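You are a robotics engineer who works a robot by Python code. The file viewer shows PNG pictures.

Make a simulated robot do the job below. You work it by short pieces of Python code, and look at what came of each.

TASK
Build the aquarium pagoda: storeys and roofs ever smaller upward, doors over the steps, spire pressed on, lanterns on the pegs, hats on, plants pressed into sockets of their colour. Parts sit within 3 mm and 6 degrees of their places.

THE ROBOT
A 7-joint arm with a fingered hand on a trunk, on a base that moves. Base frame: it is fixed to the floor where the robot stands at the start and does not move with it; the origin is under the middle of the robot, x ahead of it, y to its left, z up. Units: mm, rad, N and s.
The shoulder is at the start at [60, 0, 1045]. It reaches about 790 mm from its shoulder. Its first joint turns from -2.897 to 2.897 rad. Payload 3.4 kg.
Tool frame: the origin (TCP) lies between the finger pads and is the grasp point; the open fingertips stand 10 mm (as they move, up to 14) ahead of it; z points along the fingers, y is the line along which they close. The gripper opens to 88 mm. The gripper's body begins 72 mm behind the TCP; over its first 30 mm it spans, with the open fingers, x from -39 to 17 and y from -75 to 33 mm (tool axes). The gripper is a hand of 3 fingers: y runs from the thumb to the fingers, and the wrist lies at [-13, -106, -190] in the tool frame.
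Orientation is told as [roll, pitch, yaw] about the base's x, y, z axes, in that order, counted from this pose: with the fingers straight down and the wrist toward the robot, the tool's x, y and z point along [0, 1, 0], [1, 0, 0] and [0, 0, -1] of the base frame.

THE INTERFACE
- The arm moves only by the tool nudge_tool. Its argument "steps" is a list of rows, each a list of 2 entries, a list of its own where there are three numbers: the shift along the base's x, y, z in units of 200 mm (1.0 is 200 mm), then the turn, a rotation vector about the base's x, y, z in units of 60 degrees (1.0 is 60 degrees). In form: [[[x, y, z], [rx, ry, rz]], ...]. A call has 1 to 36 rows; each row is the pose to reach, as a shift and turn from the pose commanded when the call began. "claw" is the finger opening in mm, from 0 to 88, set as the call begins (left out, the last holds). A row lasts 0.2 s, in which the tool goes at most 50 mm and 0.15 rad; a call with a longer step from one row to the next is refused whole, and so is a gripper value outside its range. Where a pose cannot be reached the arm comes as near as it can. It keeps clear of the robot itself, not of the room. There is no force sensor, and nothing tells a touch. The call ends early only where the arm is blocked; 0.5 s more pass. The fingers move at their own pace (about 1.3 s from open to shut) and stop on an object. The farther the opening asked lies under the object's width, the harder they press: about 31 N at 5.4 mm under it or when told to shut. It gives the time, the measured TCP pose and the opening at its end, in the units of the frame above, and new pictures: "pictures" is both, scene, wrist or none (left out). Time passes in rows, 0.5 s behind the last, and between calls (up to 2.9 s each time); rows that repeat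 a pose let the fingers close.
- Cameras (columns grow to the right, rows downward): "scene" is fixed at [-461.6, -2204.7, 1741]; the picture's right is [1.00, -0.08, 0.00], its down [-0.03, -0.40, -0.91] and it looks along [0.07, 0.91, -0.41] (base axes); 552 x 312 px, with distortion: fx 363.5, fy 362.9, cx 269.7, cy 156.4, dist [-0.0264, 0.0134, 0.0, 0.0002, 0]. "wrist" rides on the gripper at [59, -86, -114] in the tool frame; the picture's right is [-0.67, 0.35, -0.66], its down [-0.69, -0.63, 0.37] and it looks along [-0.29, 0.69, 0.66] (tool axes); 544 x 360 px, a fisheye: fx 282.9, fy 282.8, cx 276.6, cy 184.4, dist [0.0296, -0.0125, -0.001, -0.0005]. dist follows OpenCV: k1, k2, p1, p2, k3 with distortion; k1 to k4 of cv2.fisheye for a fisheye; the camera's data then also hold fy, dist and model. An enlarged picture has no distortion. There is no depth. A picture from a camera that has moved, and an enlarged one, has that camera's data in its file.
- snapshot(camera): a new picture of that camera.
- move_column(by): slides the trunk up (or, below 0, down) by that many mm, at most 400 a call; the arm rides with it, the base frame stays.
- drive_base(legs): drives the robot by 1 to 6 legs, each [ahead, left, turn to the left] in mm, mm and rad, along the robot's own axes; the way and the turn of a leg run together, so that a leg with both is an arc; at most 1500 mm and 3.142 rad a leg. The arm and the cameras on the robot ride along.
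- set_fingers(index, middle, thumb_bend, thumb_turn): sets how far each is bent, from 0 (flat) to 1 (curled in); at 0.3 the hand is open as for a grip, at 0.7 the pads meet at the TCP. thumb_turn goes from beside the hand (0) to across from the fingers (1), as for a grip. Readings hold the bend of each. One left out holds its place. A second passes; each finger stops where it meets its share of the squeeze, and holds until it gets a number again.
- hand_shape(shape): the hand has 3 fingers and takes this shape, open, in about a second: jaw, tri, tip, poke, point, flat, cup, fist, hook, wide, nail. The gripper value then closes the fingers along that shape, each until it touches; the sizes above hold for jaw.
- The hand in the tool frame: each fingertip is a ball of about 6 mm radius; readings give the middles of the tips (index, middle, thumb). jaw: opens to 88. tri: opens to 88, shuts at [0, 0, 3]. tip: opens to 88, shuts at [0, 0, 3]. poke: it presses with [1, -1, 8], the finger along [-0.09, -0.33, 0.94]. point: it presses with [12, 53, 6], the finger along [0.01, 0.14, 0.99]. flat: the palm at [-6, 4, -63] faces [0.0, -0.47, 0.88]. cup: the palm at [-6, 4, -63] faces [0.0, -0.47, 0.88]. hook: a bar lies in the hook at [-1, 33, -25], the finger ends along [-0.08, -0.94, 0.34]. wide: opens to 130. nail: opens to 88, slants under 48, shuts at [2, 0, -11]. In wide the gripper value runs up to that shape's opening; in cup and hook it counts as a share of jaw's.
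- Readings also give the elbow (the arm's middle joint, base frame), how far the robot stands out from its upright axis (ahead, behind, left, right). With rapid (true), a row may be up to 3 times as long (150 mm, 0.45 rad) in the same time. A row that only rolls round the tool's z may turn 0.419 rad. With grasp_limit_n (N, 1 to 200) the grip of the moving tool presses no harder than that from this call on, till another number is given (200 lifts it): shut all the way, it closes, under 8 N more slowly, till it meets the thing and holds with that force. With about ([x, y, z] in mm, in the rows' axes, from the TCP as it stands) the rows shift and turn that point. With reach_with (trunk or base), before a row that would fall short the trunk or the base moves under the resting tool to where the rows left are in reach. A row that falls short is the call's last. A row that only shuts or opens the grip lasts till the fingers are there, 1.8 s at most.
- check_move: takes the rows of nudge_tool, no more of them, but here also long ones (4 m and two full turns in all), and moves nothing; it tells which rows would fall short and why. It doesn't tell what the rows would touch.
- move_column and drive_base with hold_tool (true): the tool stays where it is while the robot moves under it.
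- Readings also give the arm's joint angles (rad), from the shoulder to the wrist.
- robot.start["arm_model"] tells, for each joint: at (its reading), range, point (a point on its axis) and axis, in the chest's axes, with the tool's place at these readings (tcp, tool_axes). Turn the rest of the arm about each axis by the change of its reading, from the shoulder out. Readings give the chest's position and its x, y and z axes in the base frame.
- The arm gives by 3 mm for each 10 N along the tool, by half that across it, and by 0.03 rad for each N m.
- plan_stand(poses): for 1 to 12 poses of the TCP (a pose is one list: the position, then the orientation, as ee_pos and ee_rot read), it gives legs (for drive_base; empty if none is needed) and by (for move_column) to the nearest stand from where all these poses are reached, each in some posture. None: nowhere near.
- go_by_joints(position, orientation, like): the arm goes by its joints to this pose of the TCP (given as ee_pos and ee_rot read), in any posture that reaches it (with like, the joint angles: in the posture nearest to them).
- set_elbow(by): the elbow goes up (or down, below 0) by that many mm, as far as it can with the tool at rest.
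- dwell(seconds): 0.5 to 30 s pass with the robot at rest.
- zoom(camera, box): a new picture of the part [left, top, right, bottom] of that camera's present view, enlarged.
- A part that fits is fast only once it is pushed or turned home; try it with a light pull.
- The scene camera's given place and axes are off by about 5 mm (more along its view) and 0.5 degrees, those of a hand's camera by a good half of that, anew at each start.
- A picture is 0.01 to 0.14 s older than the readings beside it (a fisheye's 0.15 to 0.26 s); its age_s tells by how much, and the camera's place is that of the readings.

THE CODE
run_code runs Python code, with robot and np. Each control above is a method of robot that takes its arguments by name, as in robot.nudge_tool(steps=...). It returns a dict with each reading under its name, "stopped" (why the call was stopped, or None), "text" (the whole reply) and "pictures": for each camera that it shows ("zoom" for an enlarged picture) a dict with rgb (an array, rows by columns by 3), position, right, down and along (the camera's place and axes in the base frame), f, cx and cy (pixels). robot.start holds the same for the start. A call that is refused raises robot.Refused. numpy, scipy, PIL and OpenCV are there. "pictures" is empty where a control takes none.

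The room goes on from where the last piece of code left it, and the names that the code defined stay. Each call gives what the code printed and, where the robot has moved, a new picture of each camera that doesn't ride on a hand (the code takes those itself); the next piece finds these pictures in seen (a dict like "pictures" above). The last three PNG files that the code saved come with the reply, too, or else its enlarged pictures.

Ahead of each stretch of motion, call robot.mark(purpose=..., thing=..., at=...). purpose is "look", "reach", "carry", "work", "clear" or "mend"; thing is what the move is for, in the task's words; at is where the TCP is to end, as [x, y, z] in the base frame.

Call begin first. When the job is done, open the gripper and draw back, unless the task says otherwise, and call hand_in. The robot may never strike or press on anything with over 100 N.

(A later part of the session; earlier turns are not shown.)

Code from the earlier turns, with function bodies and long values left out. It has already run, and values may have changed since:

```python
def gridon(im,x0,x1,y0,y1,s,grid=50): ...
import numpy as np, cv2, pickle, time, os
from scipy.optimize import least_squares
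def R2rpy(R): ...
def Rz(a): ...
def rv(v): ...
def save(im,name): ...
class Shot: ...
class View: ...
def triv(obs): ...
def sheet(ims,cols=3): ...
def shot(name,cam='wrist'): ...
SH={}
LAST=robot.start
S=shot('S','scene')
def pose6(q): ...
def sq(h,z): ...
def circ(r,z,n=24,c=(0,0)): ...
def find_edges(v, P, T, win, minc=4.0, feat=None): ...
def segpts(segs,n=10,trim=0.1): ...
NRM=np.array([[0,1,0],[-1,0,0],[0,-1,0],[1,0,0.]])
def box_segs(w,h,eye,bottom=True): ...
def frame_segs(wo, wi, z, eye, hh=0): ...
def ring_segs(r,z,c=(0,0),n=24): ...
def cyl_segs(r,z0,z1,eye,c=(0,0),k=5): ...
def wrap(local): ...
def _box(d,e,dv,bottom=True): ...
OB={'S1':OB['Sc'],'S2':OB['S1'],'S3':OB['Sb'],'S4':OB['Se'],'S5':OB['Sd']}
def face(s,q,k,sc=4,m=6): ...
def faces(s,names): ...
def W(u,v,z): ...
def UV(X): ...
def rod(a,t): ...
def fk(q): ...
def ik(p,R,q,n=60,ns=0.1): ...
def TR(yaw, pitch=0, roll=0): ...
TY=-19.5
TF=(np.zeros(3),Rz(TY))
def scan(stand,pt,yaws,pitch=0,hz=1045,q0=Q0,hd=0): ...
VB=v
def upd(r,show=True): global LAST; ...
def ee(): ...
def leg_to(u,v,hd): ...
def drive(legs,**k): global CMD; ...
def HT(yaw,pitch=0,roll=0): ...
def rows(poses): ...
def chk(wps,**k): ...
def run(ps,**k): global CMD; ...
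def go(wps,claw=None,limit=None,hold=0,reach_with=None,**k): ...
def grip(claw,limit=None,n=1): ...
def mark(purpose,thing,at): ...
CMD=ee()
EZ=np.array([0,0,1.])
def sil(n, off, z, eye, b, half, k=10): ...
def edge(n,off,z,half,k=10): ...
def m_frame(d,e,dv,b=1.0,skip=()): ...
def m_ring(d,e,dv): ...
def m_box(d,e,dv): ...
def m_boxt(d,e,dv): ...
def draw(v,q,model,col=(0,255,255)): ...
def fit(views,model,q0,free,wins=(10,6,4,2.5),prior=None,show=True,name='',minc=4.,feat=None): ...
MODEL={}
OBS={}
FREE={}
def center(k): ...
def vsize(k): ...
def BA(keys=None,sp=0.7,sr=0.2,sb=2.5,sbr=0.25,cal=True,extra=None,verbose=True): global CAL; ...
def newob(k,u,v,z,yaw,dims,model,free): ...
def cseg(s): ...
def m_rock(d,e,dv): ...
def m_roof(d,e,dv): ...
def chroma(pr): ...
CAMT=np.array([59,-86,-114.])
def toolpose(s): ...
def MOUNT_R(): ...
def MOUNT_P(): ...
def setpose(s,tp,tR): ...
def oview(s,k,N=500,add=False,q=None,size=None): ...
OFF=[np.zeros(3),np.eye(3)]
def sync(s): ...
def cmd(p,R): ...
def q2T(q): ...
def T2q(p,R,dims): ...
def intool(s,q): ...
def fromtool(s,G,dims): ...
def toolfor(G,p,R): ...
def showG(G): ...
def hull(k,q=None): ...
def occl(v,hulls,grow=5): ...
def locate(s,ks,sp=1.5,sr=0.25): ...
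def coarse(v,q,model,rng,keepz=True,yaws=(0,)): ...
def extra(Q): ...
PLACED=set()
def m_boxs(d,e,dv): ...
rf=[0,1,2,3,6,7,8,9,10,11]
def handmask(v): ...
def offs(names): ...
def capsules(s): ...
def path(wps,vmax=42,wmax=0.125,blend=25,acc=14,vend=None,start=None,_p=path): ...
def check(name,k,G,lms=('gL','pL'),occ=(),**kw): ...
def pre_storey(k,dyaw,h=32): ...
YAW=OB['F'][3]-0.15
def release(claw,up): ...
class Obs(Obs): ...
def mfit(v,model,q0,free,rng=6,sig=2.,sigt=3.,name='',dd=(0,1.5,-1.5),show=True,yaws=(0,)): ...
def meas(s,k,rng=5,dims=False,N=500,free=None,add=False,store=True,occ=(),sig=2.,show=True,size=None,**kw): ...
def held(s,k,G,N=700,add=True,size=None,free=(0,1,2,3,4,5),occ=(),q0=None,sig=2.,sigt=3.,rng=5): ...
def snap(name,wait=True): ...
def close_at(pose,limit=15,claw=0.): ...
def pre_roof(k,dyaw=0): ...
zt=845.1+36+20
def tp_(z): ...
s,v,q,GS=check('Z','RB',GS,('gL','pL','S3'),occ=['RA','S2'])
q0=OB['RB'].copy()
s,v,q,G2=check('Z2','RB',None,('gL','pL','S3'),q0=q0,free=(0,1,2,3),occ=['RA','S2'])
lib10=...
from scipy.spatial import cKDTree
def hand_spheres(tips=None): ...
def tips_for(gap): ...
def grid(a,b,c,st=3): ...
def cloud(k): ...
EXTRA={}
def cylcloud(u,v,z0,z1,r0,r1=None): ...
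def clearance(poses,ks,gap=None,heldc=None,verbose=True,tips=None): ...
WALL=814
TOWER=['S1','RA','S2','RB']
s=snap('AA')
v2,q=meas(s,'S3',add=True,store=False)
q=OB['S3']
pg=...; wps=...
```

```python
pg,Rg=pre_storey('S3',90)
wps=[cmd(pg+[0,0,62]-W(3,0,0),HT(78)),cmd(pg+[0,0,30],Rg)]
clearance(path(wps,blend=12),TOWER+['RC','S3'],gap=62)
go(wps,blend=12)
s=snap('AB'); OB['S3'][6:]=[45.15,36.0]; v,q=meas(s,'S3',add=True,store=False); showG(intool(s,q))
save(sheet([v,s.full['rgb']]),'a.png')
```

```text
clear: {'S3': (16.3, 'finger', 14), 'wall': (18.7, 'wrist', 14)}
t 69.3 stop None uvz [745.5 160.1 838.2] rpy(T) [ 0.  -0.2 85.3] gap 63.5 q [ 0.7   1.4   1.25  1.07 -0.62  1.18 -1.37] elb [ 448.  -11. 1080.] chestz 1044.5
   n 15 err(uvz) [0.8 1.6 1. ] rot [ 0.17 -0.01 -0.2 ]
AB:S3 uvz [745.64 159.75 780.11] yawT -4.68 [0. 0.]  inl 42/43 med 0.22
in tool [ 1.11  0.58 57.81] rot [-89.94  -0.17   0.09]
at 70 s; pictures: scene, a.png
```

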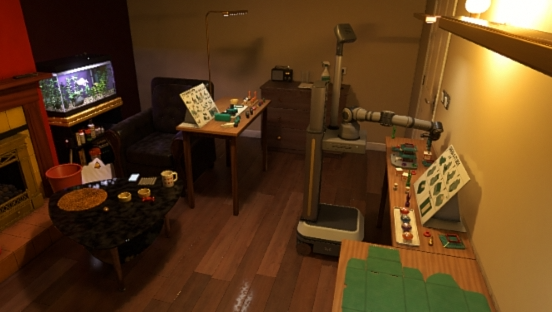

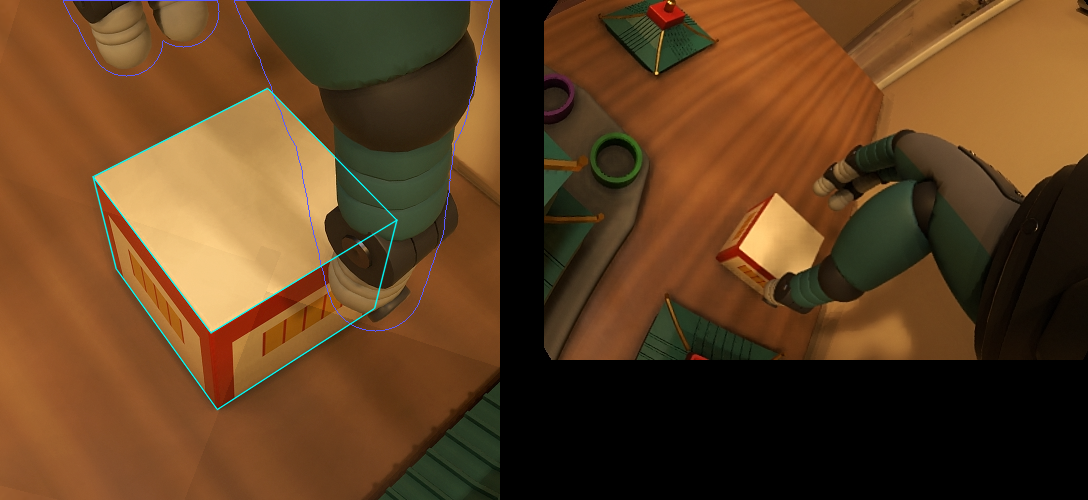

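```python
s.box([45,0,185,85])
OB['S3']=q; sync(s)
def pre_storey(k,dyaw,h=32):
    q=OB[k]; Rg=HT(q[3]-TY+dyaw); pg=q[:3]+[0,0,28.5]+Rg@[0.3,0,0]; return pg,Rg
pg,Rg=pre_storey('S3',90)
go([cmd(pg,Rg)],vmax=15,acc=10)
if abs(ee()[0][2]-CMD[0][2])<3.5: grip(0,limit=15)
s=snap('AC',wait=False); v,q,GS=held(s,'S3',None,q0=OB['S3'].copy(),free=(0,1,2,3),N=600)
sc=shot('S_AC','scene'); sc.add(ee()[0]+[0,0,100],400)
save(sheet([v,sc.view(ee()[0]+[0,0,100],400,600,gain=1.3)]),'a.png')
```

```text
OFF [-1.93 -0.38 -0.68] [-0.16  0.1   0.21]
t 70.9 stop None uvz [744.4 158.7 807.5] rpy(T) [-0.  -0.2 85.2] gap 63.5 q [ 0.7   1.45  1.22  1.06 -0.63  1.14 -1.4 ] elb [ 449.  -10. 1063.] chestz 1044.5
   n 4 err(uvz) [ 1.  -0.7 -0.4] rot [ 0.33 -0.11 -0.31]
t 72.5 stop None uvz [744.5 158.6 807.3] rpy(T) [-0.1 -0.2 85.2] gap 40.8 q [ 0.7   1.45  1.22  1.06 -0.63  1.14 -1.4 ] elb [ 449.  -10. 1063.] chestz 1044.5
   n 1 err(uvz) [ 1.1 -0.8 -0.6] rot [ 0.32 -0.23 -0.31]
   tips [[5.2, 24.7, 2.9], [-8.7, 24.3, 2.9], [0.5, -27.9, 2.7]] bend [0.53, 0.53, 0.51, 1.0]
AC:S3 uvz [745.01 157.39 778.32] yawT -4.96 [0. 0.]  inl 28/30 med 0.10
in tool [-0.3  -0.81 29.78] rot [-90.27  -0.09   0.08]
at 72 s; pictures: scene, a.png
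```

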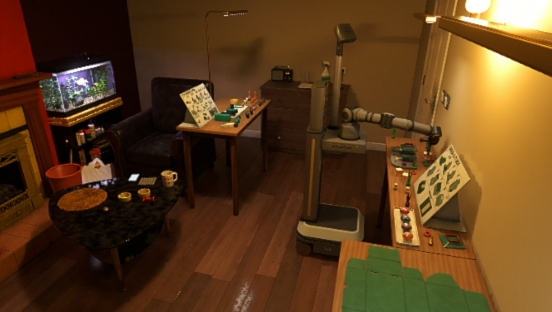

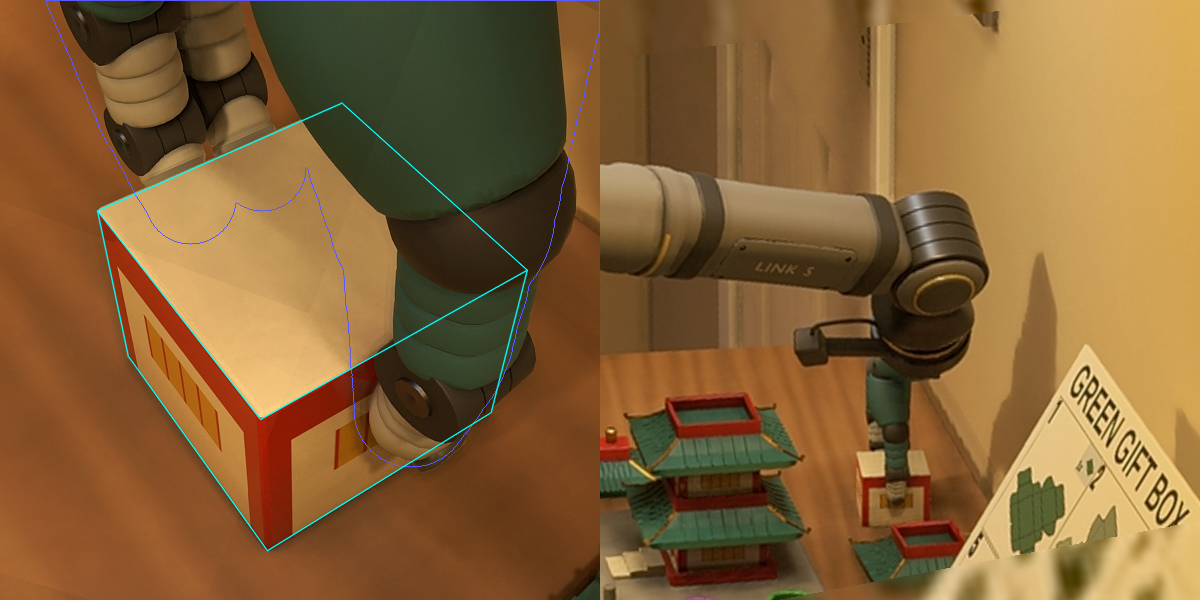

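```python
def heldcloud(k,G):
    old=OB[k]; OB[k]=np.r_[0,0,0,0,0,0,old[6:]]; P=cloud(k)[::3]; OB[k]=old; return P@G[1].T+G[0]
for k in [k for k in OBS if k[1]=='S3']: OBS[k[0],'S3x']=OBS.pop(k)
MODEL['S3x']=m_box; FREE['S3x']=FREE['S3']
rb=OB['RB']; AX=W(610.05,48.3,0)[:2]; Rt_=Rz(YAW+180); zf=rb[2]-8.3
OFF[0]=W(-1.0,0,-0.6); OFF[1]=np.eye(3)
def tp_(z): return cmd(*toolfor(GS,np.r_[AX,z],Rt_))
print(np.degrees(R2rpy(Rz(-TY)@tp_(0)[1])))
mark('carry','third storey',tp_(zf)[0])
wps=[(CMD[0]+[0,0,55],CMD[1]),(W(728,150,935),HT(50)),(W(655,90,965),HT(-25)),(tp_(zf+36)[0],HT(-80)),tp_(zf+15)]
clearance(path(wps,blend=18)[1:-1],TOWER+['RC','board'],heldc=heldcloud('S3',GS))
chk(wps,blend=18); go(wps,blend=18)
s=snap('AD'); save(s.full,'a.png')
```

```text
[ -0.09  -0.09 -88.31]
clear: {'RB': (8.1, 'held', 26), 'wall': (19.7, 'wrist', 0), 'S2': (27.5, 'held', 26), 'table': (39.7, 'held', 0)}
29 rows: every row is in reach
fingertips at the last pose, as now bent (base frame): [[588.0, -184.0, 935.0], [575.0, -179.0, 935.0], [600.0, -132.0, 936.0]]
t 78.8 stop None uvz [609.4  49.5 938.3] rpy(T) [ -0.1   0.1 -88.2] gap 38.0 q [ 0.53  0.32  0.66  1.96 -0.92  1.2   2.13] elb [ 329.   95. 1283.] chestz 1045.3
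   n 29 err(uvz) [0.  1.9 1.1] rot [ 0.15 -0.02  0.15]
at 79 s; pictures: scene, a.png
```

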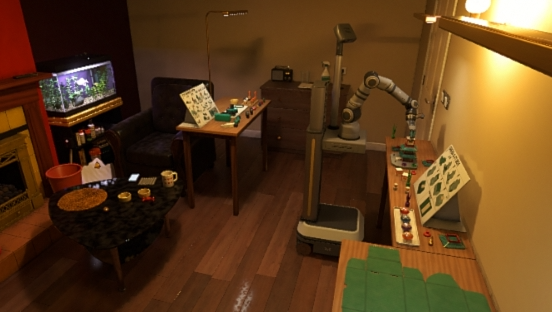

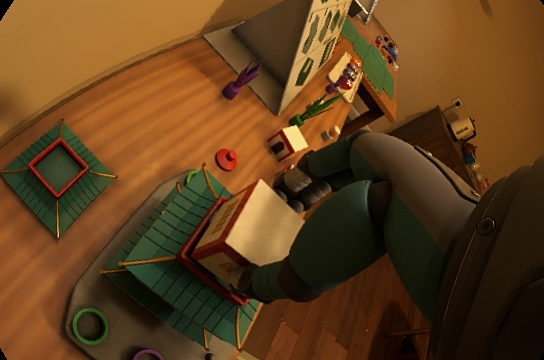

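```python
print(LAST['fingertips'])
for l in ('gL','RC','S4'): meas(s,l,add=True,rng=5,occ=['RB','RA'])
locate(s,['gL','RC','S4'],sp=1.0,sr=0.12)
v,q,G2=held(s,'S3',GS,rng=8,sigt=8,sig=4)
v2,q2=meas(s,'RB',add=True,occ=['S3'],rng=2,N=700,size=135,store=False,sig=0.7)
print('RB known',UV(rb))
save(sheet([v,v2]),'a.png')
```

```text
[[3.9, 24.1, 3.0], [-8.7, 24.3, 2.9], [-0.7, -29.0, 1.7]]
AD:gL uvz [638.66 137.   806.94] yawT 0.00 [0. 0.]  inl 47/47 med 0.09
AD:RC uvz [749.95  57.5  804.33] yawT 2.35 [0. 0.]  inl 119/120 med 0.38
AD:S4 uvz [ 583.6  -216.65  780.6 ] yawT -21.03 [0. 0.]  inl 56/58 med 0.27
locate AD [ 1.47  1.24 -1.17] [-0.1  -0.05  0.04] sd [0.14 0.15 0.17 0.06 0.05 0.01] [('gL', 0.1), ('RC', 0.42), ('S4', 0.38)]
AD:S3 uvz [611.09  51.98 909.67] yawT 183.25 [-0.88  0.03]  inl 23/23 med 0.07
in tool [-0.54 -1.55 28.55] rot [-88.67  -1.04   0.11]
AD:RB uvz [609.18  48.29 900.84] yawT 1.48 [0. 0.]  inl 43/51 med 0.25
RB known [609.87  48.22 901.28]
at 79 s; pictures: a.png
```

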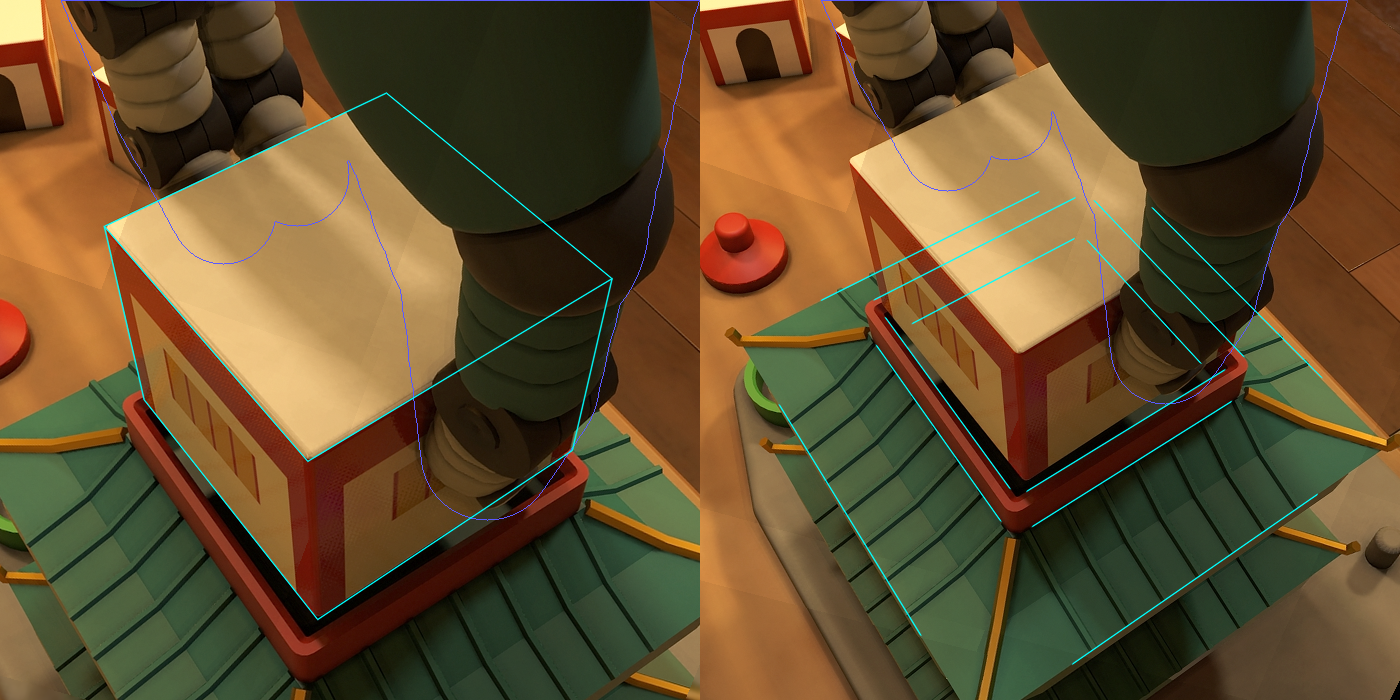

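```python
def capsules(s):
    t=np.array(s.rd['fingertips'],float); C=[]
    def cap(a,b,r0,r1):
        for x in np.linspace(0,1,10): C.append((np.array(a)*(1-x)+np.array(b)*x,r0*(1-x)+r1*x))
    tb=np.array([5,-23,-78.]); a=t[2]; bend=np.array([0,-max(0,(a[1]+45))*0.28,0])
    m1=a+(tb-a)*0.2+bend*0.7; m2=a+(tb-a)*0.5+bend*0.7
    cap(a+[0,0,1.5],m1,7.5,9.5); cap(m1,m2,9.5,10); cap(m2,tb,11.5,16.5)
    for a,b in ((t[0],[9,22,-68.]),(t[1],[-12,22,-64.])):
        k=max(0,50-a[1]); m1=a+[0.5,3+k*0.22,-14]; m2=a+[1,4+k*0.42,-33]
        cap(a,m1,7.5,9); cap(m1,m2,9,10); cap(m2,b,10,11)
    return C
def handmask(v,behind=None):
    tp,tR=toolpose(v.s); m=np.zeros(v.im.shape[:2],np.uint8)
    for i,(c,r) in enumerate(capsules(v.s)):
        if getattr(v.s,'holding',False) and i>=30 and c[2]>-12: continue
        X=tp+tR@c; cc=v.s.cam(X)@v.Rv
        if cc[0,2]<0.55*np.linalg.norm(cc): continue
        q=v.proj(X)[0]; cv2.circle(m,(int(q[0]),int(q[1])),int(r*v.f/cc[0,2]*np.linalg.norm(cc)/cc[0,2]),1,-1)
    v.mask=(m>0)|(cv2.dilate((v.im.sum(2)==0).astype(np.uint8),np.ones((15,15)))>0)
    cs,_=cv2.findContours(m,cv2.RETR_EXTERNAL,cv2.CHAIN_APPROX_NONE); cv2.drawContours(v.out,cs,-1,(90,90,255),1)
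    return v
def panel(w,hw,ht,e,wv,z0=2):
    S=[]
    for n in NRM:
        if (e-n*wv/2)@n>0.17*np.linalg.norm(e):
            t=np.cross(EZ,n); c=n*w/2
            S+=[(c-t*hw+EZ*ht,c+t*hw+EZ*ht,8),(c-t*hw+EZ*z0,c-t*hw+EZ*ht,6),(c+t*hw+EZ*z0,c+t*hw+EZ*ht,6)]
    return S
def m_boxp(d,e,dv): return _box(d[:2],e,dv[:2])+panel(d[0],d[2],d[3],e,dv[0])
for nm,k,q0 in (('AB','S3x',None),('T','S2',np.r_[W(539.56,346.06,778.48),1.5+TY,0,0,51.05,36.05]),('F','S1b',None)):
    sh=SH[nm]
    if q0 is None:
        q0=OB[k].copy()
        if k=='S3x': q0[6:]=[45.15,36]
    v=oview(sh,k,700,q=q0,size=q0[6]*1.5+30); q0=mfit(v,m_box,q0,[0,1,2,3],show=False)
    q1=np.r_[q0,0.403*q0[6],27.6]; q1,O=fit([v],m_boxp,q1,[0,1,2,3,7,8,9],wins=(6,4,2.5)); print(q1[8]/q1[6],q1[7]-q1[9])
save(v.out,'a.png')
```

```text
uvz [745.43 159.47 781.02] yawT -4.73 [ 0.    0.   45.15 35.53 17.95 26.72] n 71 med 0.12 out 0
0.3975276536629458 8.807155014724103
 uvz [539.49 345.97 778.52] yawT 1.48 [ 0.    0.   51.05 35.93 20.23 27.17] n 58 med 0.13 out 0
0.39629059302996733 8.76110995037672
 uvz [744.86 -42.33 778.08] yawT 24.91 [ 0.    0.   56.84 37.24 22.63 27.05] n 54 med 0.17 out 0
0.3981883711588945 10.189151579336897
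at 79 s; pictures: a.png
```

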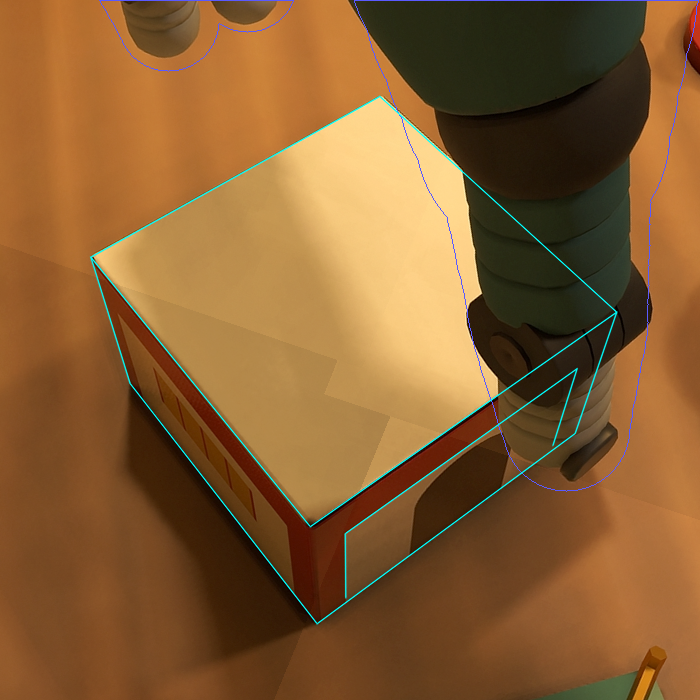

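```python
def m_boxp(d,e,dv): return _box(d[:2],e,dv[:2])+panel(d[0],0.397*d[0],d[1]-8.78,e,dv[0])
def m_boxsp(d,e,dv): return m_boxs(d,e,dv)+panel(d[0],0.397*d[0],d[1]-8.78,e,dv[0],z0=11)
MODEL['S3']=m_boxp; OB['S3'][6:]=[45.15,35.8]
sA=SH['AC']; sA.holding=True; v0,q0,G0=held(sA,'S3',GS,add=False,free=(0,1,2,3))
s.holding=True
v,q,G2=held(s,'S3',G2,add=False,rng=3)
v2,q2=meas(s,'RB',occ=['S3'],rng=2,N=700,size=135,store=False,sig=0.5)
save(sheet([v0,v]),'a.png')
```

```text
AC:S3 uvz [744.73 157.   779.22] yawT -5.05 [ 0. -0.]  inl 60/71 med 0.16
in tool [-0.06 -1.22 28.87] rot [-90.36  -0.09   0.08]
AD:S3 uvz [611.16  51.8  909.77] yawT 183.34 [-0.74  0.14]  inl 54/61 med 0.11
in tool [-0.48 -1.36 28.45] rot [-88.57  -0.9    0.22]
AD:RB uvz [609.19  48.31 900.89] yawT 1.49 [0. 0.]  inl 43/53 med 0.28
at 79 s; pictures: a.png
```

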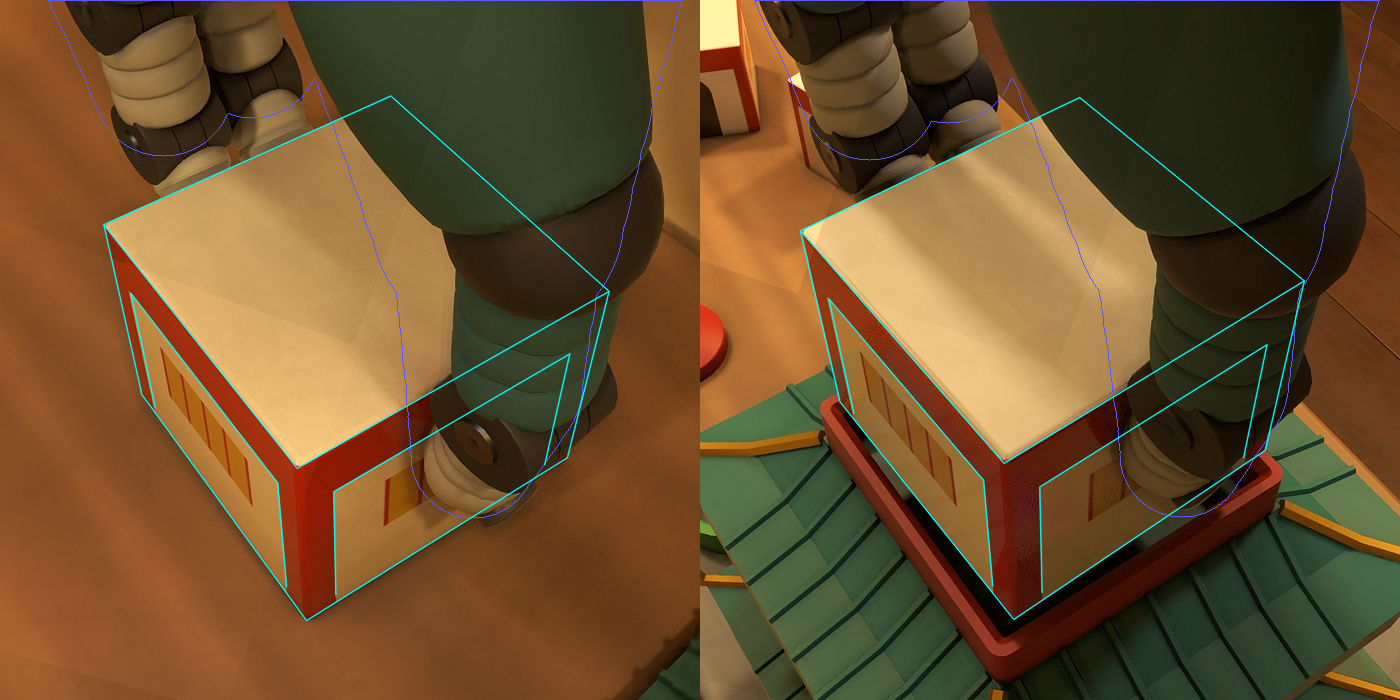

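```python
GS=G2; sync(s); AX=W(609.5,48.3,0)[:2]; zf=901.0-8.3
run([tp_(zf+z) for z in (14.5,12,10,8,6.5)])
MODEL['S3']=m_boxsp
def check(name,k,G,lms=('gL','pL'),occ=(),holding=True,wait=True,**kw):
    s=snap(name,wait); s.holding=holding
    for l in lms: meas(s,l,add=True,rng=5,occ=[k]+list(occ),show=False)
    if lms: locate(s,list(lms),sp=1.0,sr=0.12)
    v,q,G2=held(s,k,G,**kw); tp,tR=toolpose(s); print('hand off aim',UV(tp+OFF[0]-CMD[0]).round(2))
    return s,v,q,G2
s,v,q,G2=check('AE','S3',GS,('gL','RC','S4'),occ=['RA','RB'],rng=3)
save(v.out,'a.png')
```

```text
OFF [-2.3  -2.98 -1.06] [ 0.07  0.02 -0.23]
t 80.9 stop None uvz [609.5  45.2 927.2] rpy(T) [ -0.5  -0.5 -90. ] gap 37.7 q [ 0.51  0.35  0.64  1.96 -0.94  1.21  2.18] elb [ 337.   90. 1280.] chestz 1045.3
   n 5 err(uvz) [1.7 0.8 0.6] rot [0.32 0.3  0.18]
locate AE [ 2.29  0.6  -1.39] [-0.13 -0.01  0.06] sd [0.13 0.13 0.16 0.06 0.05 0.01] [('gL', 0.12), ('RC', 0.41), ('S4', 0.38)]
AE:S3 uvz [610.76  48.17 897.89] yawT 179.61 [0.18 0.07]  inl 50/58 med 0.20
in tool [ 0.34 -1.24 28.64] rot [-90.32  -0.64   0.47]
hand off aim [ 0.55 -0.05 -1.11]
at 81 s; pictures: scene, a.png
```

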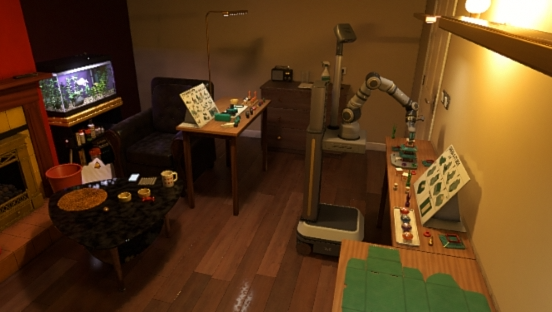

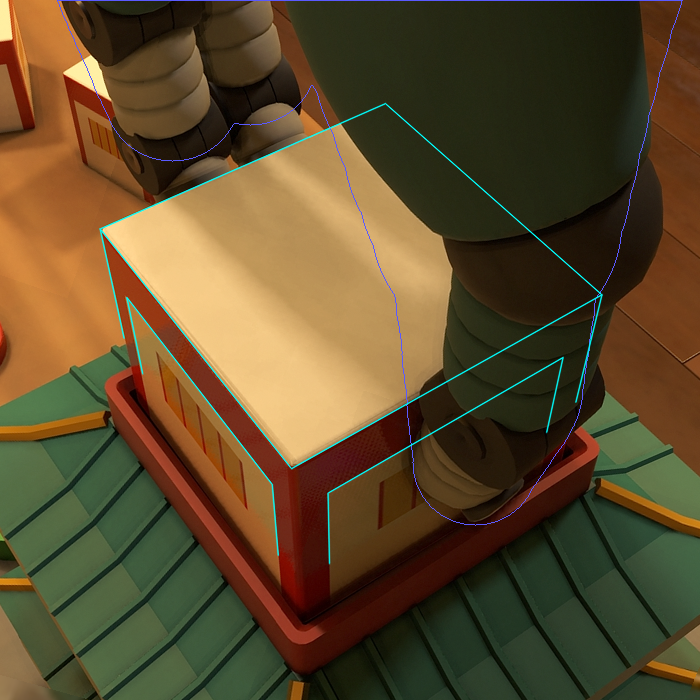

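```python
GS=G2; sync(s); AX=W(609.8,48.3,0)[:2]
run([tp_(zf+z) for z in (3.5,1,-1,-2)])
s,v,q,G2=check('AF','S3',GS,('gL','RC','S4'),occ=['RA','RB'],rng=3); print(zf)
save(v.out,'a.png')
```

```text
OFF [-2.85 -2.93  0.06] [-0.02 -0.19 -0.17]
t 82.4 stop None uvz [608.2  45.8 921.4] rpy(T) [ -0.5  -0.7 -88.6] gap 37.7 q [ 0.51  0.35  0.63  1.98 -0.96  1.18  2.18] elb [ 338.   91. 1282.] chestz 1044.5
   n 4 err(uvz) [1.3 1.3 2. ] rot [-0.03  0.18 -0.2 ]
locate AF [ 1.21  2.17 -0.24] [-0.12 -0.04  0.06] sd [0.12 0.13 0.16 0.06 0.05 0.01] [('gL', 0.09), ('RC', 0.37), ('S4', 0.32)]
AF:S3 uvz [609.95  47.85 893.3 ] yawT 181.05 [0.19 0.22]  inl 50/59 med 0.14
in tool [ 0.57 -1.34 28.11] rot [-90.39  -0.66   0.56]
hand off aim [-0.15 -0.46  2.07]
892.7
at 83 s; pictures: scene, a.png
```

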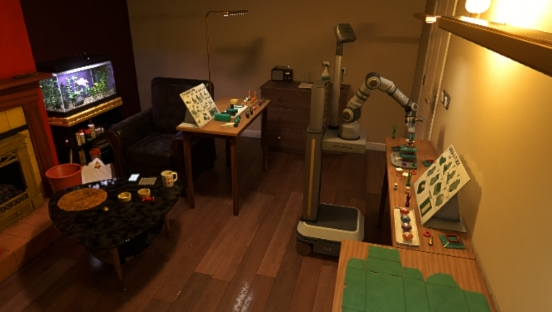

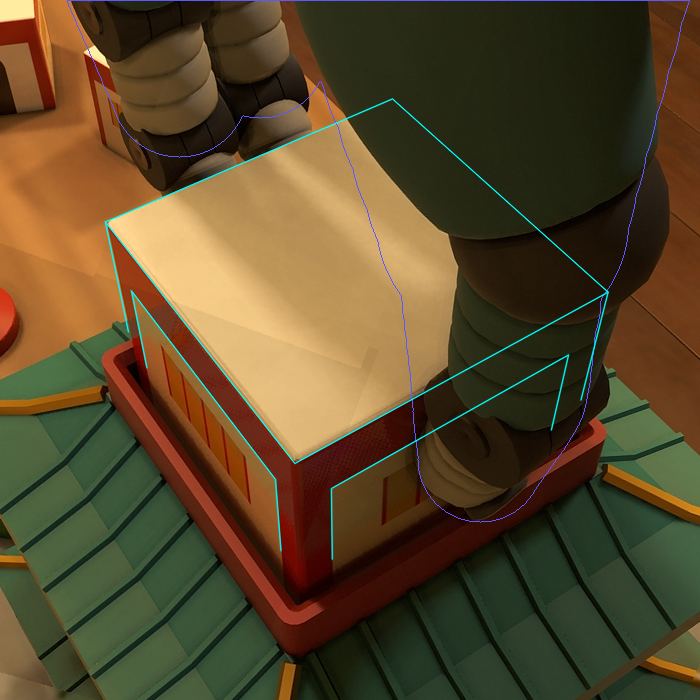

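```python
mark('clear','third storey',CMD[0]+[0,0,40])
release(62,2.2)
q0=OB['S3'].copy(); q0[4:6]=0
s,v,q,G2=check('AG','S3',None,('gL','RC','S4'),q0=q0,free=(0,1,2,3),occ=['RA','RB'],holding=False,rng=2); PLACED.add('S3'); TOWER.append('S3')
s.cover([205,45,350,175],70)
# scene camera calibration
SC=S; obs=[]
def sview(k,N=300): 
    v=SC.view(center(k),vsize(k)+40,N,gain=1.2); v.mask=np.zeros(v.im.shape[:2],bool); return v
v1=SC.view(W(620,0,800),420,900,gain=1.3)
for k in ('F','gL','gR','pL','pR','S5','S4','S3x','RC'): draw(v1,OB[k],m_box if k[0]=='S' else MODEL[k])
save(sheet([v]),'a.png'); save(v1.out,'b.png')
```

```text
t 84.1 stop None uvz [607.8  45.5 921.8] rpy(T) [ -0.4  -0.7 -88.7] gap 61.4 q [ 0.51  0.35  0.63  1.97 -0.96  1.19  2.18] elb [ 338.   91. 1282.] chestz 1044.4
   n 4 err(uvz) [0.9 1.  0.2] rot [-0.08  0.12 -0.31]
locate AG [ 1.17  2.05 -0.66] [-0.16  0.04  0.13] sd [0.12 0.13 0.16 0.06 0.05 0.01] [('gL', 0.11), ('RC', 0.4), ('S4', 0.34)]
AG:S3 uvz [610.39  49.14 893.71] yawT 180.61 [0. 0.]  inl 45/52 med 0.17
in tool [ 0.37 -1.82 28.63] rot [-90.81  -0.86   0.35]
hand off aim [0.51 0.36 0.81]
at 85 s; pictures: scene, a.png, b.png
```

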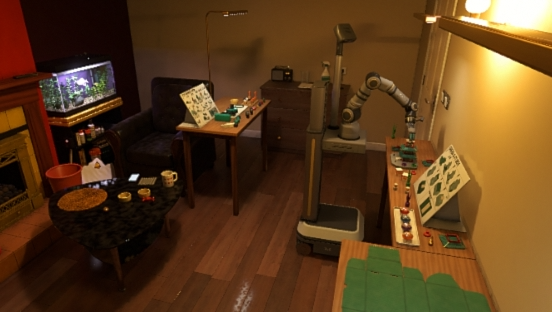

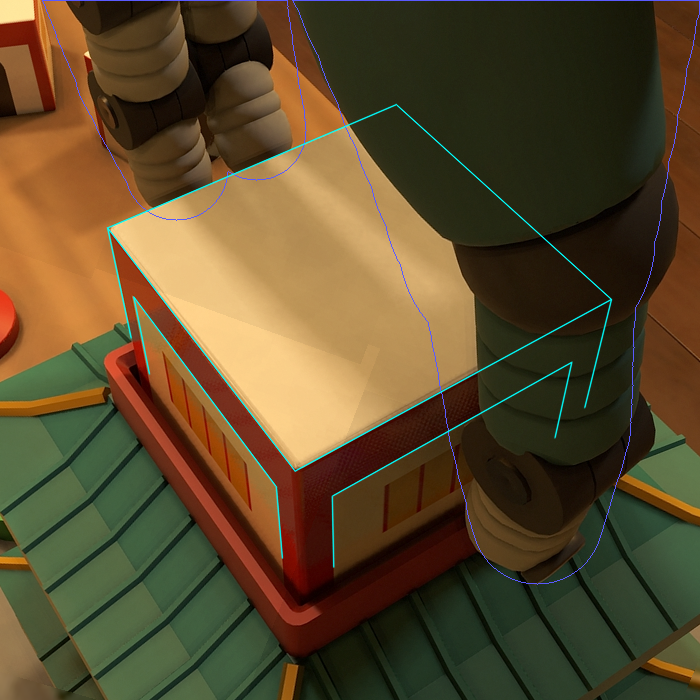

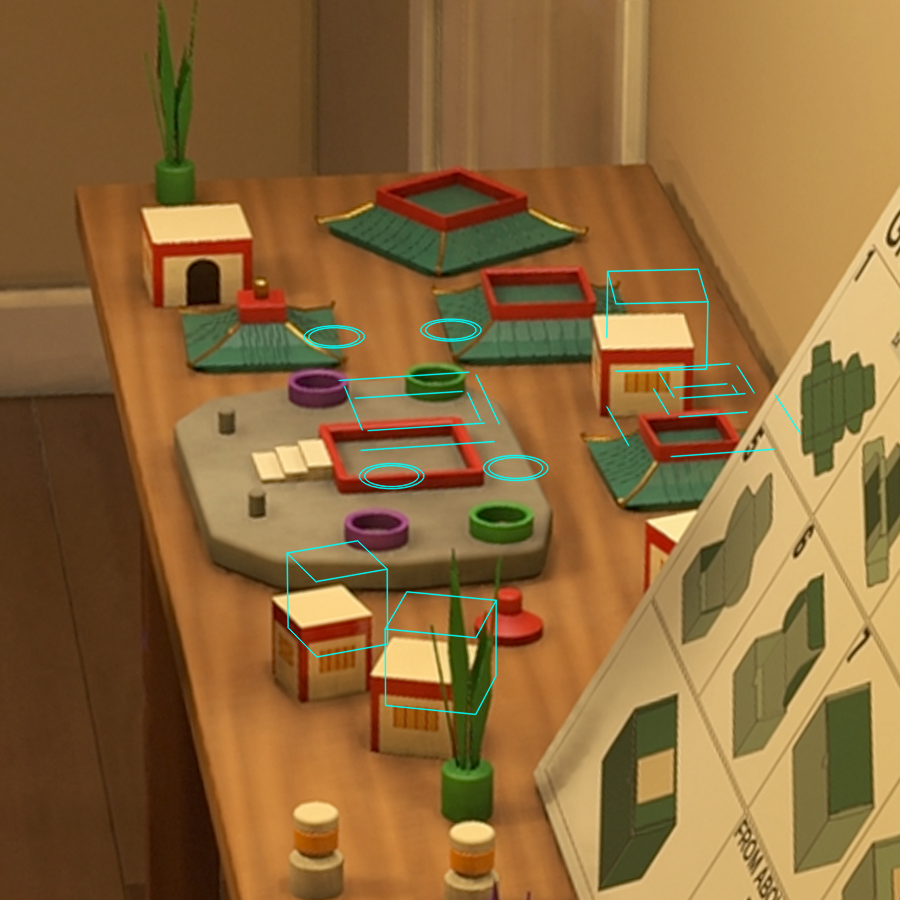

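```python
OB['S3'][:3]=W(610.15,48.7,893.3)
cor=[(OB['pL'][:3],(319,381)),(OB['gL'][:3],(435,376)),(OB['pR'][:3],(377,523)),(OB['gR'][:3],(501,517)),(OB['S3x'][:3]+[0,0,36],(641,331)),(OB['S5'][:3]+[0,0,36],(323,607)),(OB['RC'][:3],(689,427)),(W(687.5,410,803.6),(451,192)),(W(540.5,346,815.3),(196,222))]
def rs(x):
    S.fix=(S.p0+x[:3],S.R0@rv(x[3:]/57.3)); return np.r_[np.concatenate([(v1.proj(X)[0]-uv)/1.5 for X,uv in cor]),x/[6,6,6,.5,.5,.5]]
o=least_squares(rs,np.zeros(6)); print(o.x,rs(o.x).round(1)); SFIX=S.fix
im=S.ortho(450,850,-950,-150,779.5,1.7,TF); save(gridon(im,450,850,-950,-150,1.7),'a.png')
im=S.ortho(450,850,-950,-550,803.6,1.7,TF); save(gridon(im,450,850,-950,-550,1.7),'b.png')
```

```text
[-1.15  0.18  8.49  0.2   0.23 -0.3 ] [ 0.5  0.5  0.9 -0.4 -0.1 -0.6 -0.2 -1.8  1.1  0.6 -0.6  0.4 -0.3  0.6  0.8 -0.2 -2.3  0.8 -0.2  0.   1.4  0.4  0.5 -0.6]
at 85 s; pictures: a.png, b.png
```

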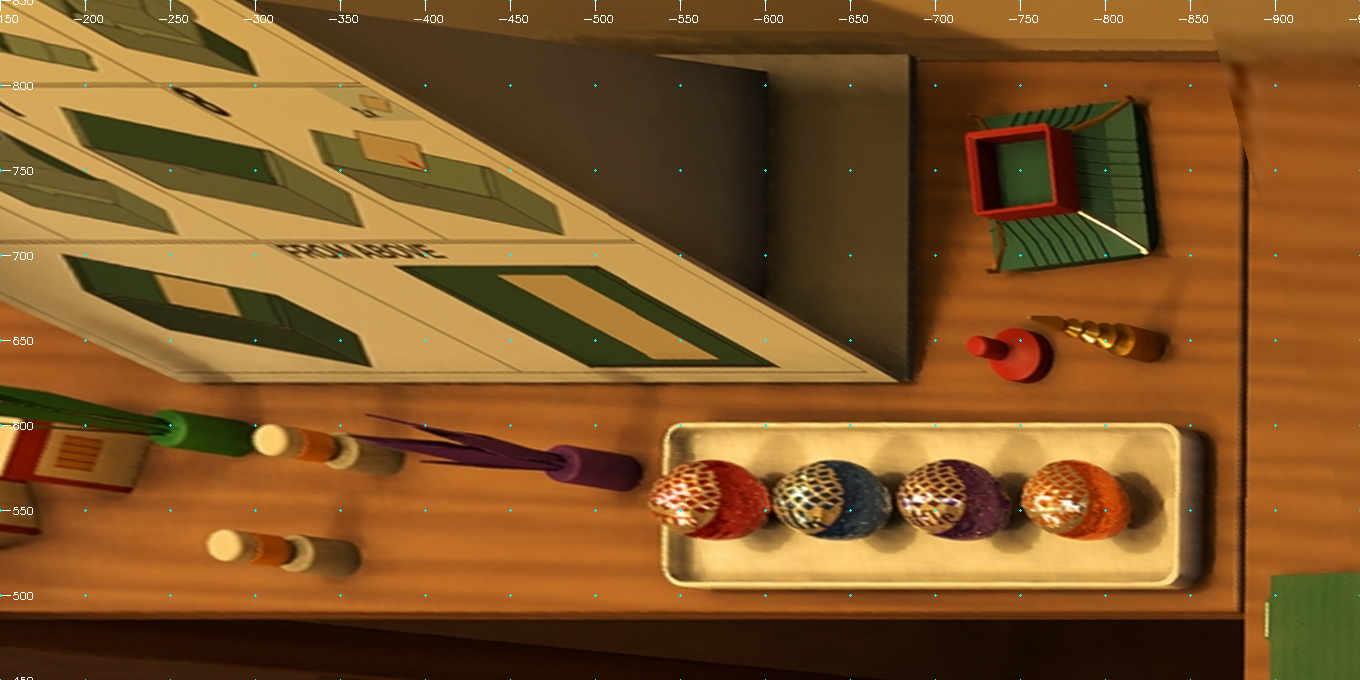

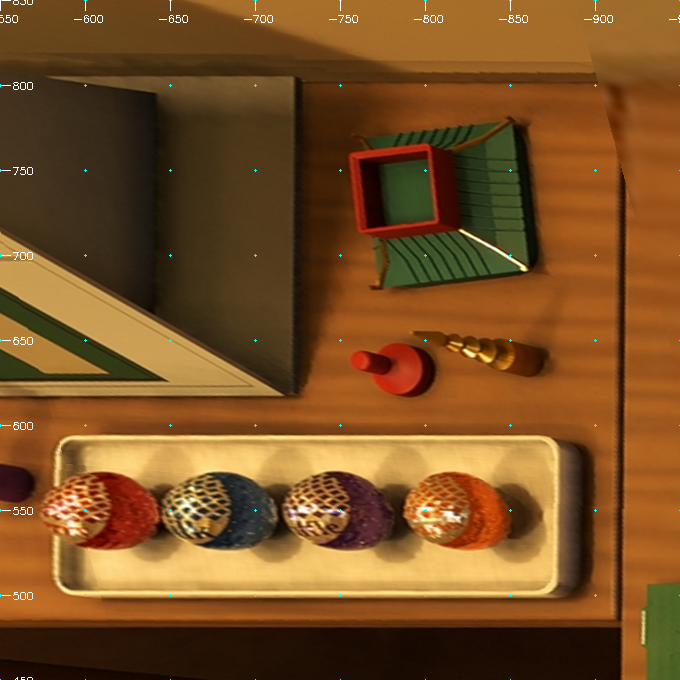

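```python
vb=S.view([550,-650,920],600,700,gain=1.2)
o,d=VB.ray(346,172); o=UV(o); d=UV(d); print('board TL',o+d*(-258-o[1])/d[1])
o,d=VB.ray(481,354); o=UV(o); d=UV(d); print('board TR',o+d*(-686-o[1])/d[1])
EXTRA['board']=np.concatenate([grid((624,-256,780),(624,-688,780),(812,-256,1050),6),grid((624,-256,780),(624,-688,780),(812,-256,783),8)])@Rz(TY).T
EXTRA['gplant']=cylcloud(592,-290,780,910,12,20); EXTRA['pplantB']=cylcloud(708,-214,780,880,12,20); EXTRA['pplantF']=cylcloud(573,-517,780,880,12,20)
newob('RD',738,-783,803.6,7,[47.8,42.1,9.6,90,20,8.8],m_roof,rf)
mark('reach','third roof',OB['RD'][:3])
wps=[(CMD[0]+[0,0,42],CMD[1]),(W(620,-93,985),HT(7))]
ps=path(wps,blend=15); clearance(ps[2:],TOWER+['board','gplant','pplantB'],gap=62)
clearance([(W(620,v,985),HT(7)) for v in range(-93,-800,-20)],['board','gplant','pplantB'],gap=62)
chk(wps,blend=15); go(wps,blend=15,claw=66)
leg=leg_to(168.4,-560,0.48); print(leg)
r=drive([leg]); CURSTAND=2
s=snap('AH'); save(s.full,'a.png')
```

```text
board TL [ 778.44 -258.   1040.6 ]
board TR [ 778.69 -686.   1042.83]
clear: {'S3': (25.4, 'finger', 0)}
clear: {}
18 rows: every row is in reach
fingertips at the last pose, as now bent (base frame): [[591.0, -298.0, 982.0], [588.0, -311.0, 982.0], [517.0, -286.0, 984.0]]
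t 88.6 stop None uvz [621.  -92.  985.7] rpy(T) [-0.2 -0.1  6.9] gap 64.5 q [ 1.19  0.25  0.54  1.84  0.53  0.68 -1.16] elb [ 281.   49. 1288.] chestz 1044.1
   n 18 err(uvz) [1.  1.  0.7] rot [-0.21 -0.14 -0.11]
[-5.563707052411894, -687.6570379511045, 0.0]
t 92.6 stop None uvz [ 627.7 -768.3  984.2] rpy(T) [-0.1 -0.2  7.5] gap 64.5 q [ 1.19  0.25  0.54  1.84  0.53  0.68 -1.16] elb [ 284. -632. 1290.] chestz 1044.1
stand [ 174.92 -552.08] 0.9361674377613269
at 93 s; pictures: scene, a.png
```

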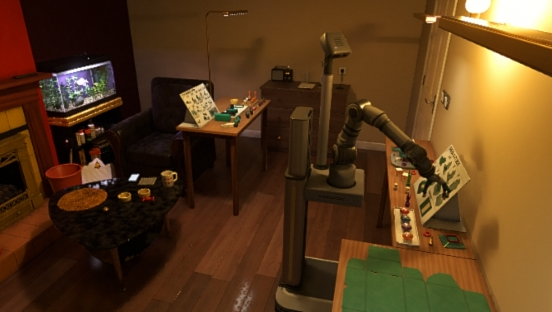

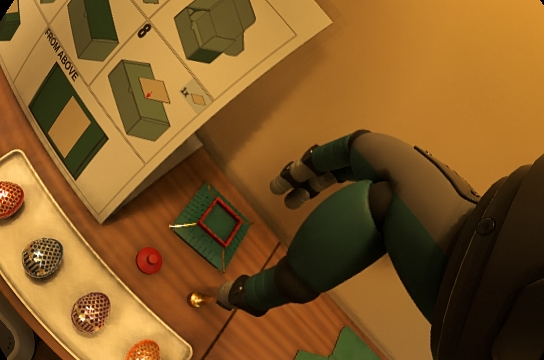

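```python
EXTRA['board']=np.concatenate([grid((624,-256,780),(624,-688,780),(779,-256,1043),6),grid((624,-256,780),(624,-688,780),(812,-256,783),8)])@Rz(TY).T
s.add(W(647,-828,800),70); s.add(W(640,-754,790),60)
v,q=meas(s,'RD',add=True,rng=20,store=False,free=[0,1,3],yaws=(-3,0,3)); OB['RD']=q
v,q=meas(s,'RD',rng=3,store=False); OB['RD']=q
va=s.view(W(647,-828,800),80,500,gain=1.3); vb=s.view(W(640,-754,790),70,500,gain=1.3)
save(sheet([v,va,vb]),'a.png')
```

```text
AH:RD uvz [ 737.43 -783.5   803.6 ] yawT 6.90 [0. 0.]  inl 116/120 med 0.35
AH:RD uvz [ 737.51 -783.52  803.49] yawT 6.89 [0. 0.]  inl 117/120 med 0.36
at 93 s; pictures: a.png
```

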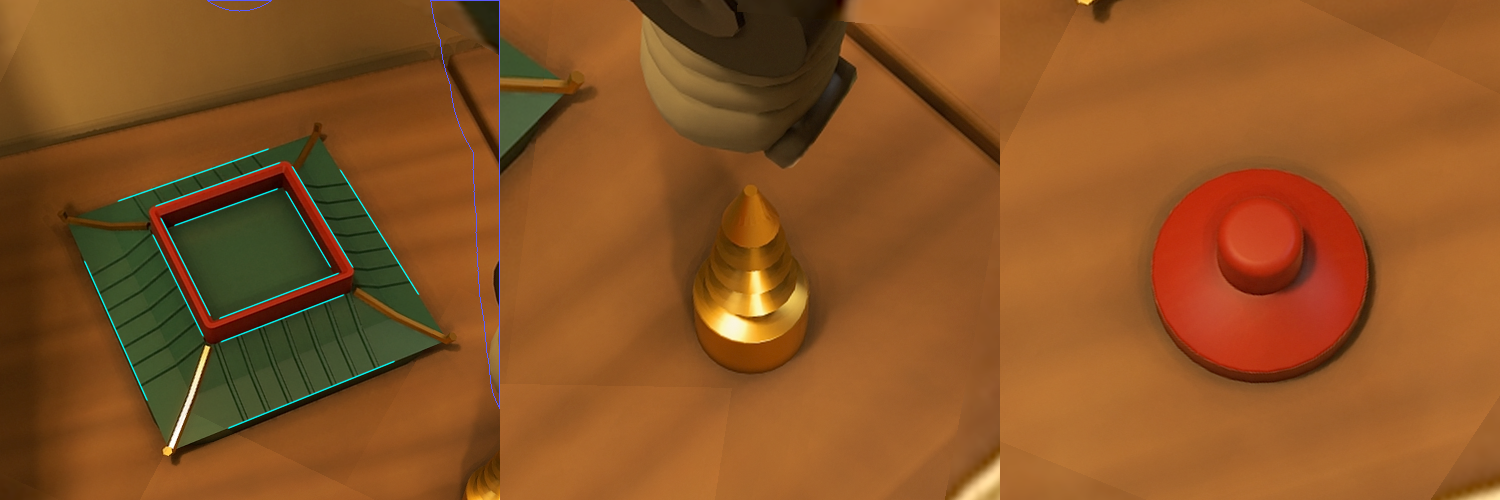

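```python
EXTRA['spire']=cylcloud(647,-828,780,830,9,2); EXTRA['eggs']=grid(W(520,-560,830),W(590,-560,830),W(520,-860,830),8)
sync(s); pg,Rg=pre_roof('RD')
wps=[cmd(pg+[0,0,70]-W(15,0,0),Rg),cmd(pg+[0,0,28],Rg)]
clearance(path(wps,blend=15)+[(pg,Rg)],['board','spire','eggs'],gap=65)
go(wps,blend=15)
s=snap('AI'); v,q=meas(s,'RD',add=True,rng=6,N=700,store=False); showG(intool(s,q))
s.add(W(647,-828,800),70); s.add(W(640,-754,790),60)
save(sheet([v,s.full['rgb']]),'a.png')
```

```text
OFF [-0.31  0.04 -1.43] [ 0.12 -0.07 -0.03]
clear: {'table': (12.5, 'finger', 8), 'wall': (20.1, 'finger', 8)}
t 95.1 stop None uvz [ 735.7 -783.6  830. ] rpy(T) [ 0.1 -0.1  7. ] gap 64.5 q [ 0.87  0.88  0.4   1.43  0.34  0.41 -1.07] elb [ 386. -706. 1186.] chestz 1044.1
   n 8 err(uvz) [-1.5 -0.4  0.9] rot [-0.06  0.02  0.15]
AI:RD uvz [ 737.59 -781.81  803.  ] yawT 6.87 [0. 0.]  inl 75/90 med 0.31
in tool [ 0.36  1.14 27.18] rot [-0.25 -0.03  0.09]
at 96 s; pictures: scene, a.png
```

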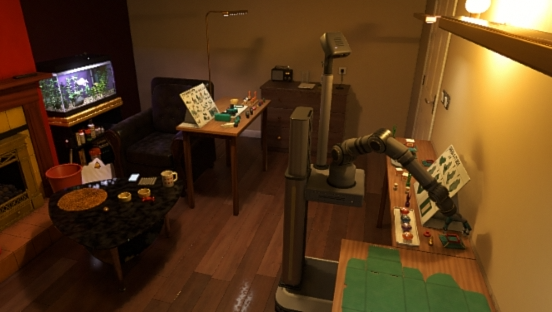

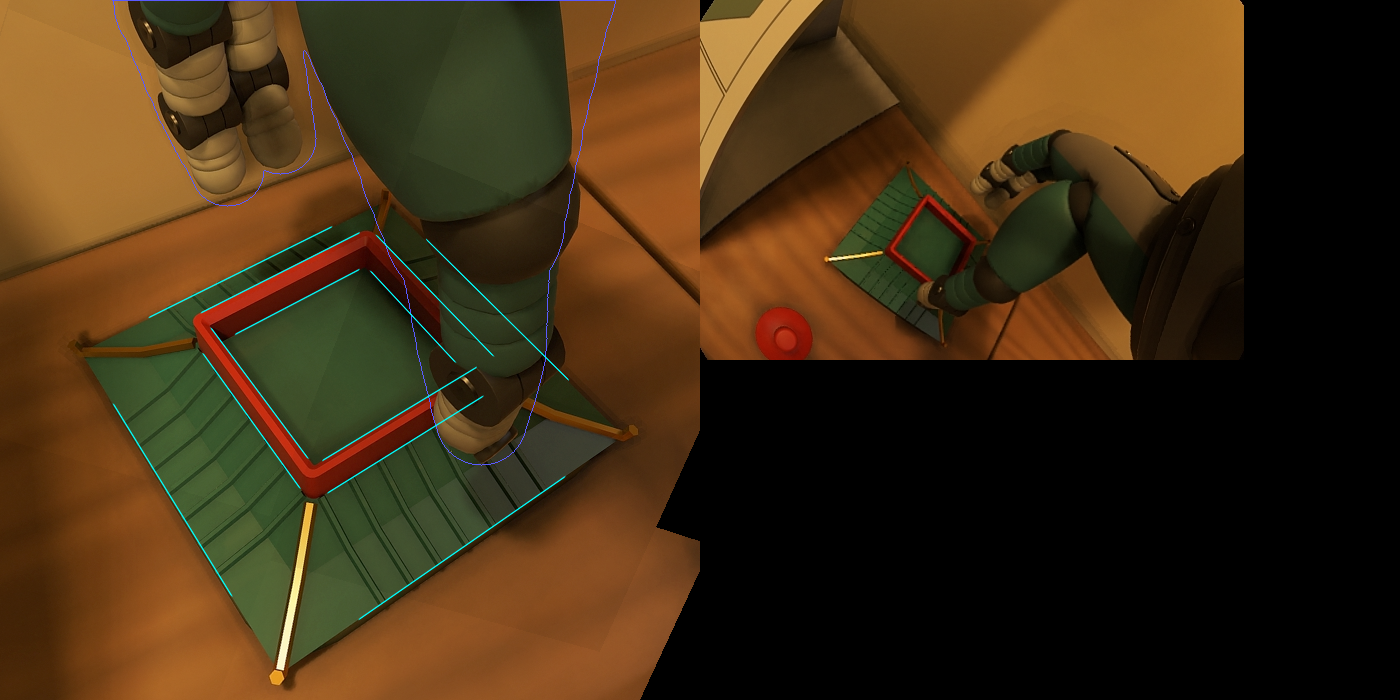

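```python
OB['RD']=q; sync(s); pg,Rg=pre_roof('RD')
go([cmd(pg,Rg)],vmax=15,acc=10)
if abs(ee()[0][2]-CMD[0][2])<3.5: grip(0,limit=15)
s=snap('AJ',wait=False); s.holding=True; v,q,GS=held(s,'RD',None,q0=OB['RD'].copy())
save(v.out,'a.png')
```

```text
OFF [ 0.69 -0.85 -1.12] [ 0.08  0.02 -0.26]
t 96.8 stop None uvz [ 739.2 -782.   800.6] rpy(T) [-0.2 -0.2  6.4] gap 64.5 q [ 0.87  0.96  0.41  1.41  0.33  0.36 -1.09] elb [ 397. -715. 1170.] chestz 1044.1
   n 4 err(uvz) [ 1.   0.4 -0.3] rot [-0.23 -0.21 -0.18]
t 98.2 stop None uvz [ 739.1 -782.   800.9] rpy(T) [-0.2 -0.2  6.4] gap 45.4 q [ 0.87  0.96  0.41  1.41  0.33  0.36 -1.09] elb [ 391. -714. 1169.] chestz 1044.1
   n 1 err(uvz) [0.9 0.3 0. ] rot [-0.23 -0.27 -0.18]
   tips [[5.0, 25.5, 4.3], [-9.3, 27.4, 3.4], [0.5, -32.0, 2.7]] bend [0.52, 0.5, 0.48, 1.0]
AJ:RD uvz [ 738.44 -784.03  803.06] yawT 7.13 [ 0.32 -0.06]  inl 73/78 med 0.25
in tool [-0.82 -0.63 -1.77] rot [0.67 0.39 0.03]
at 98 s; pictures: scene, a.png
```

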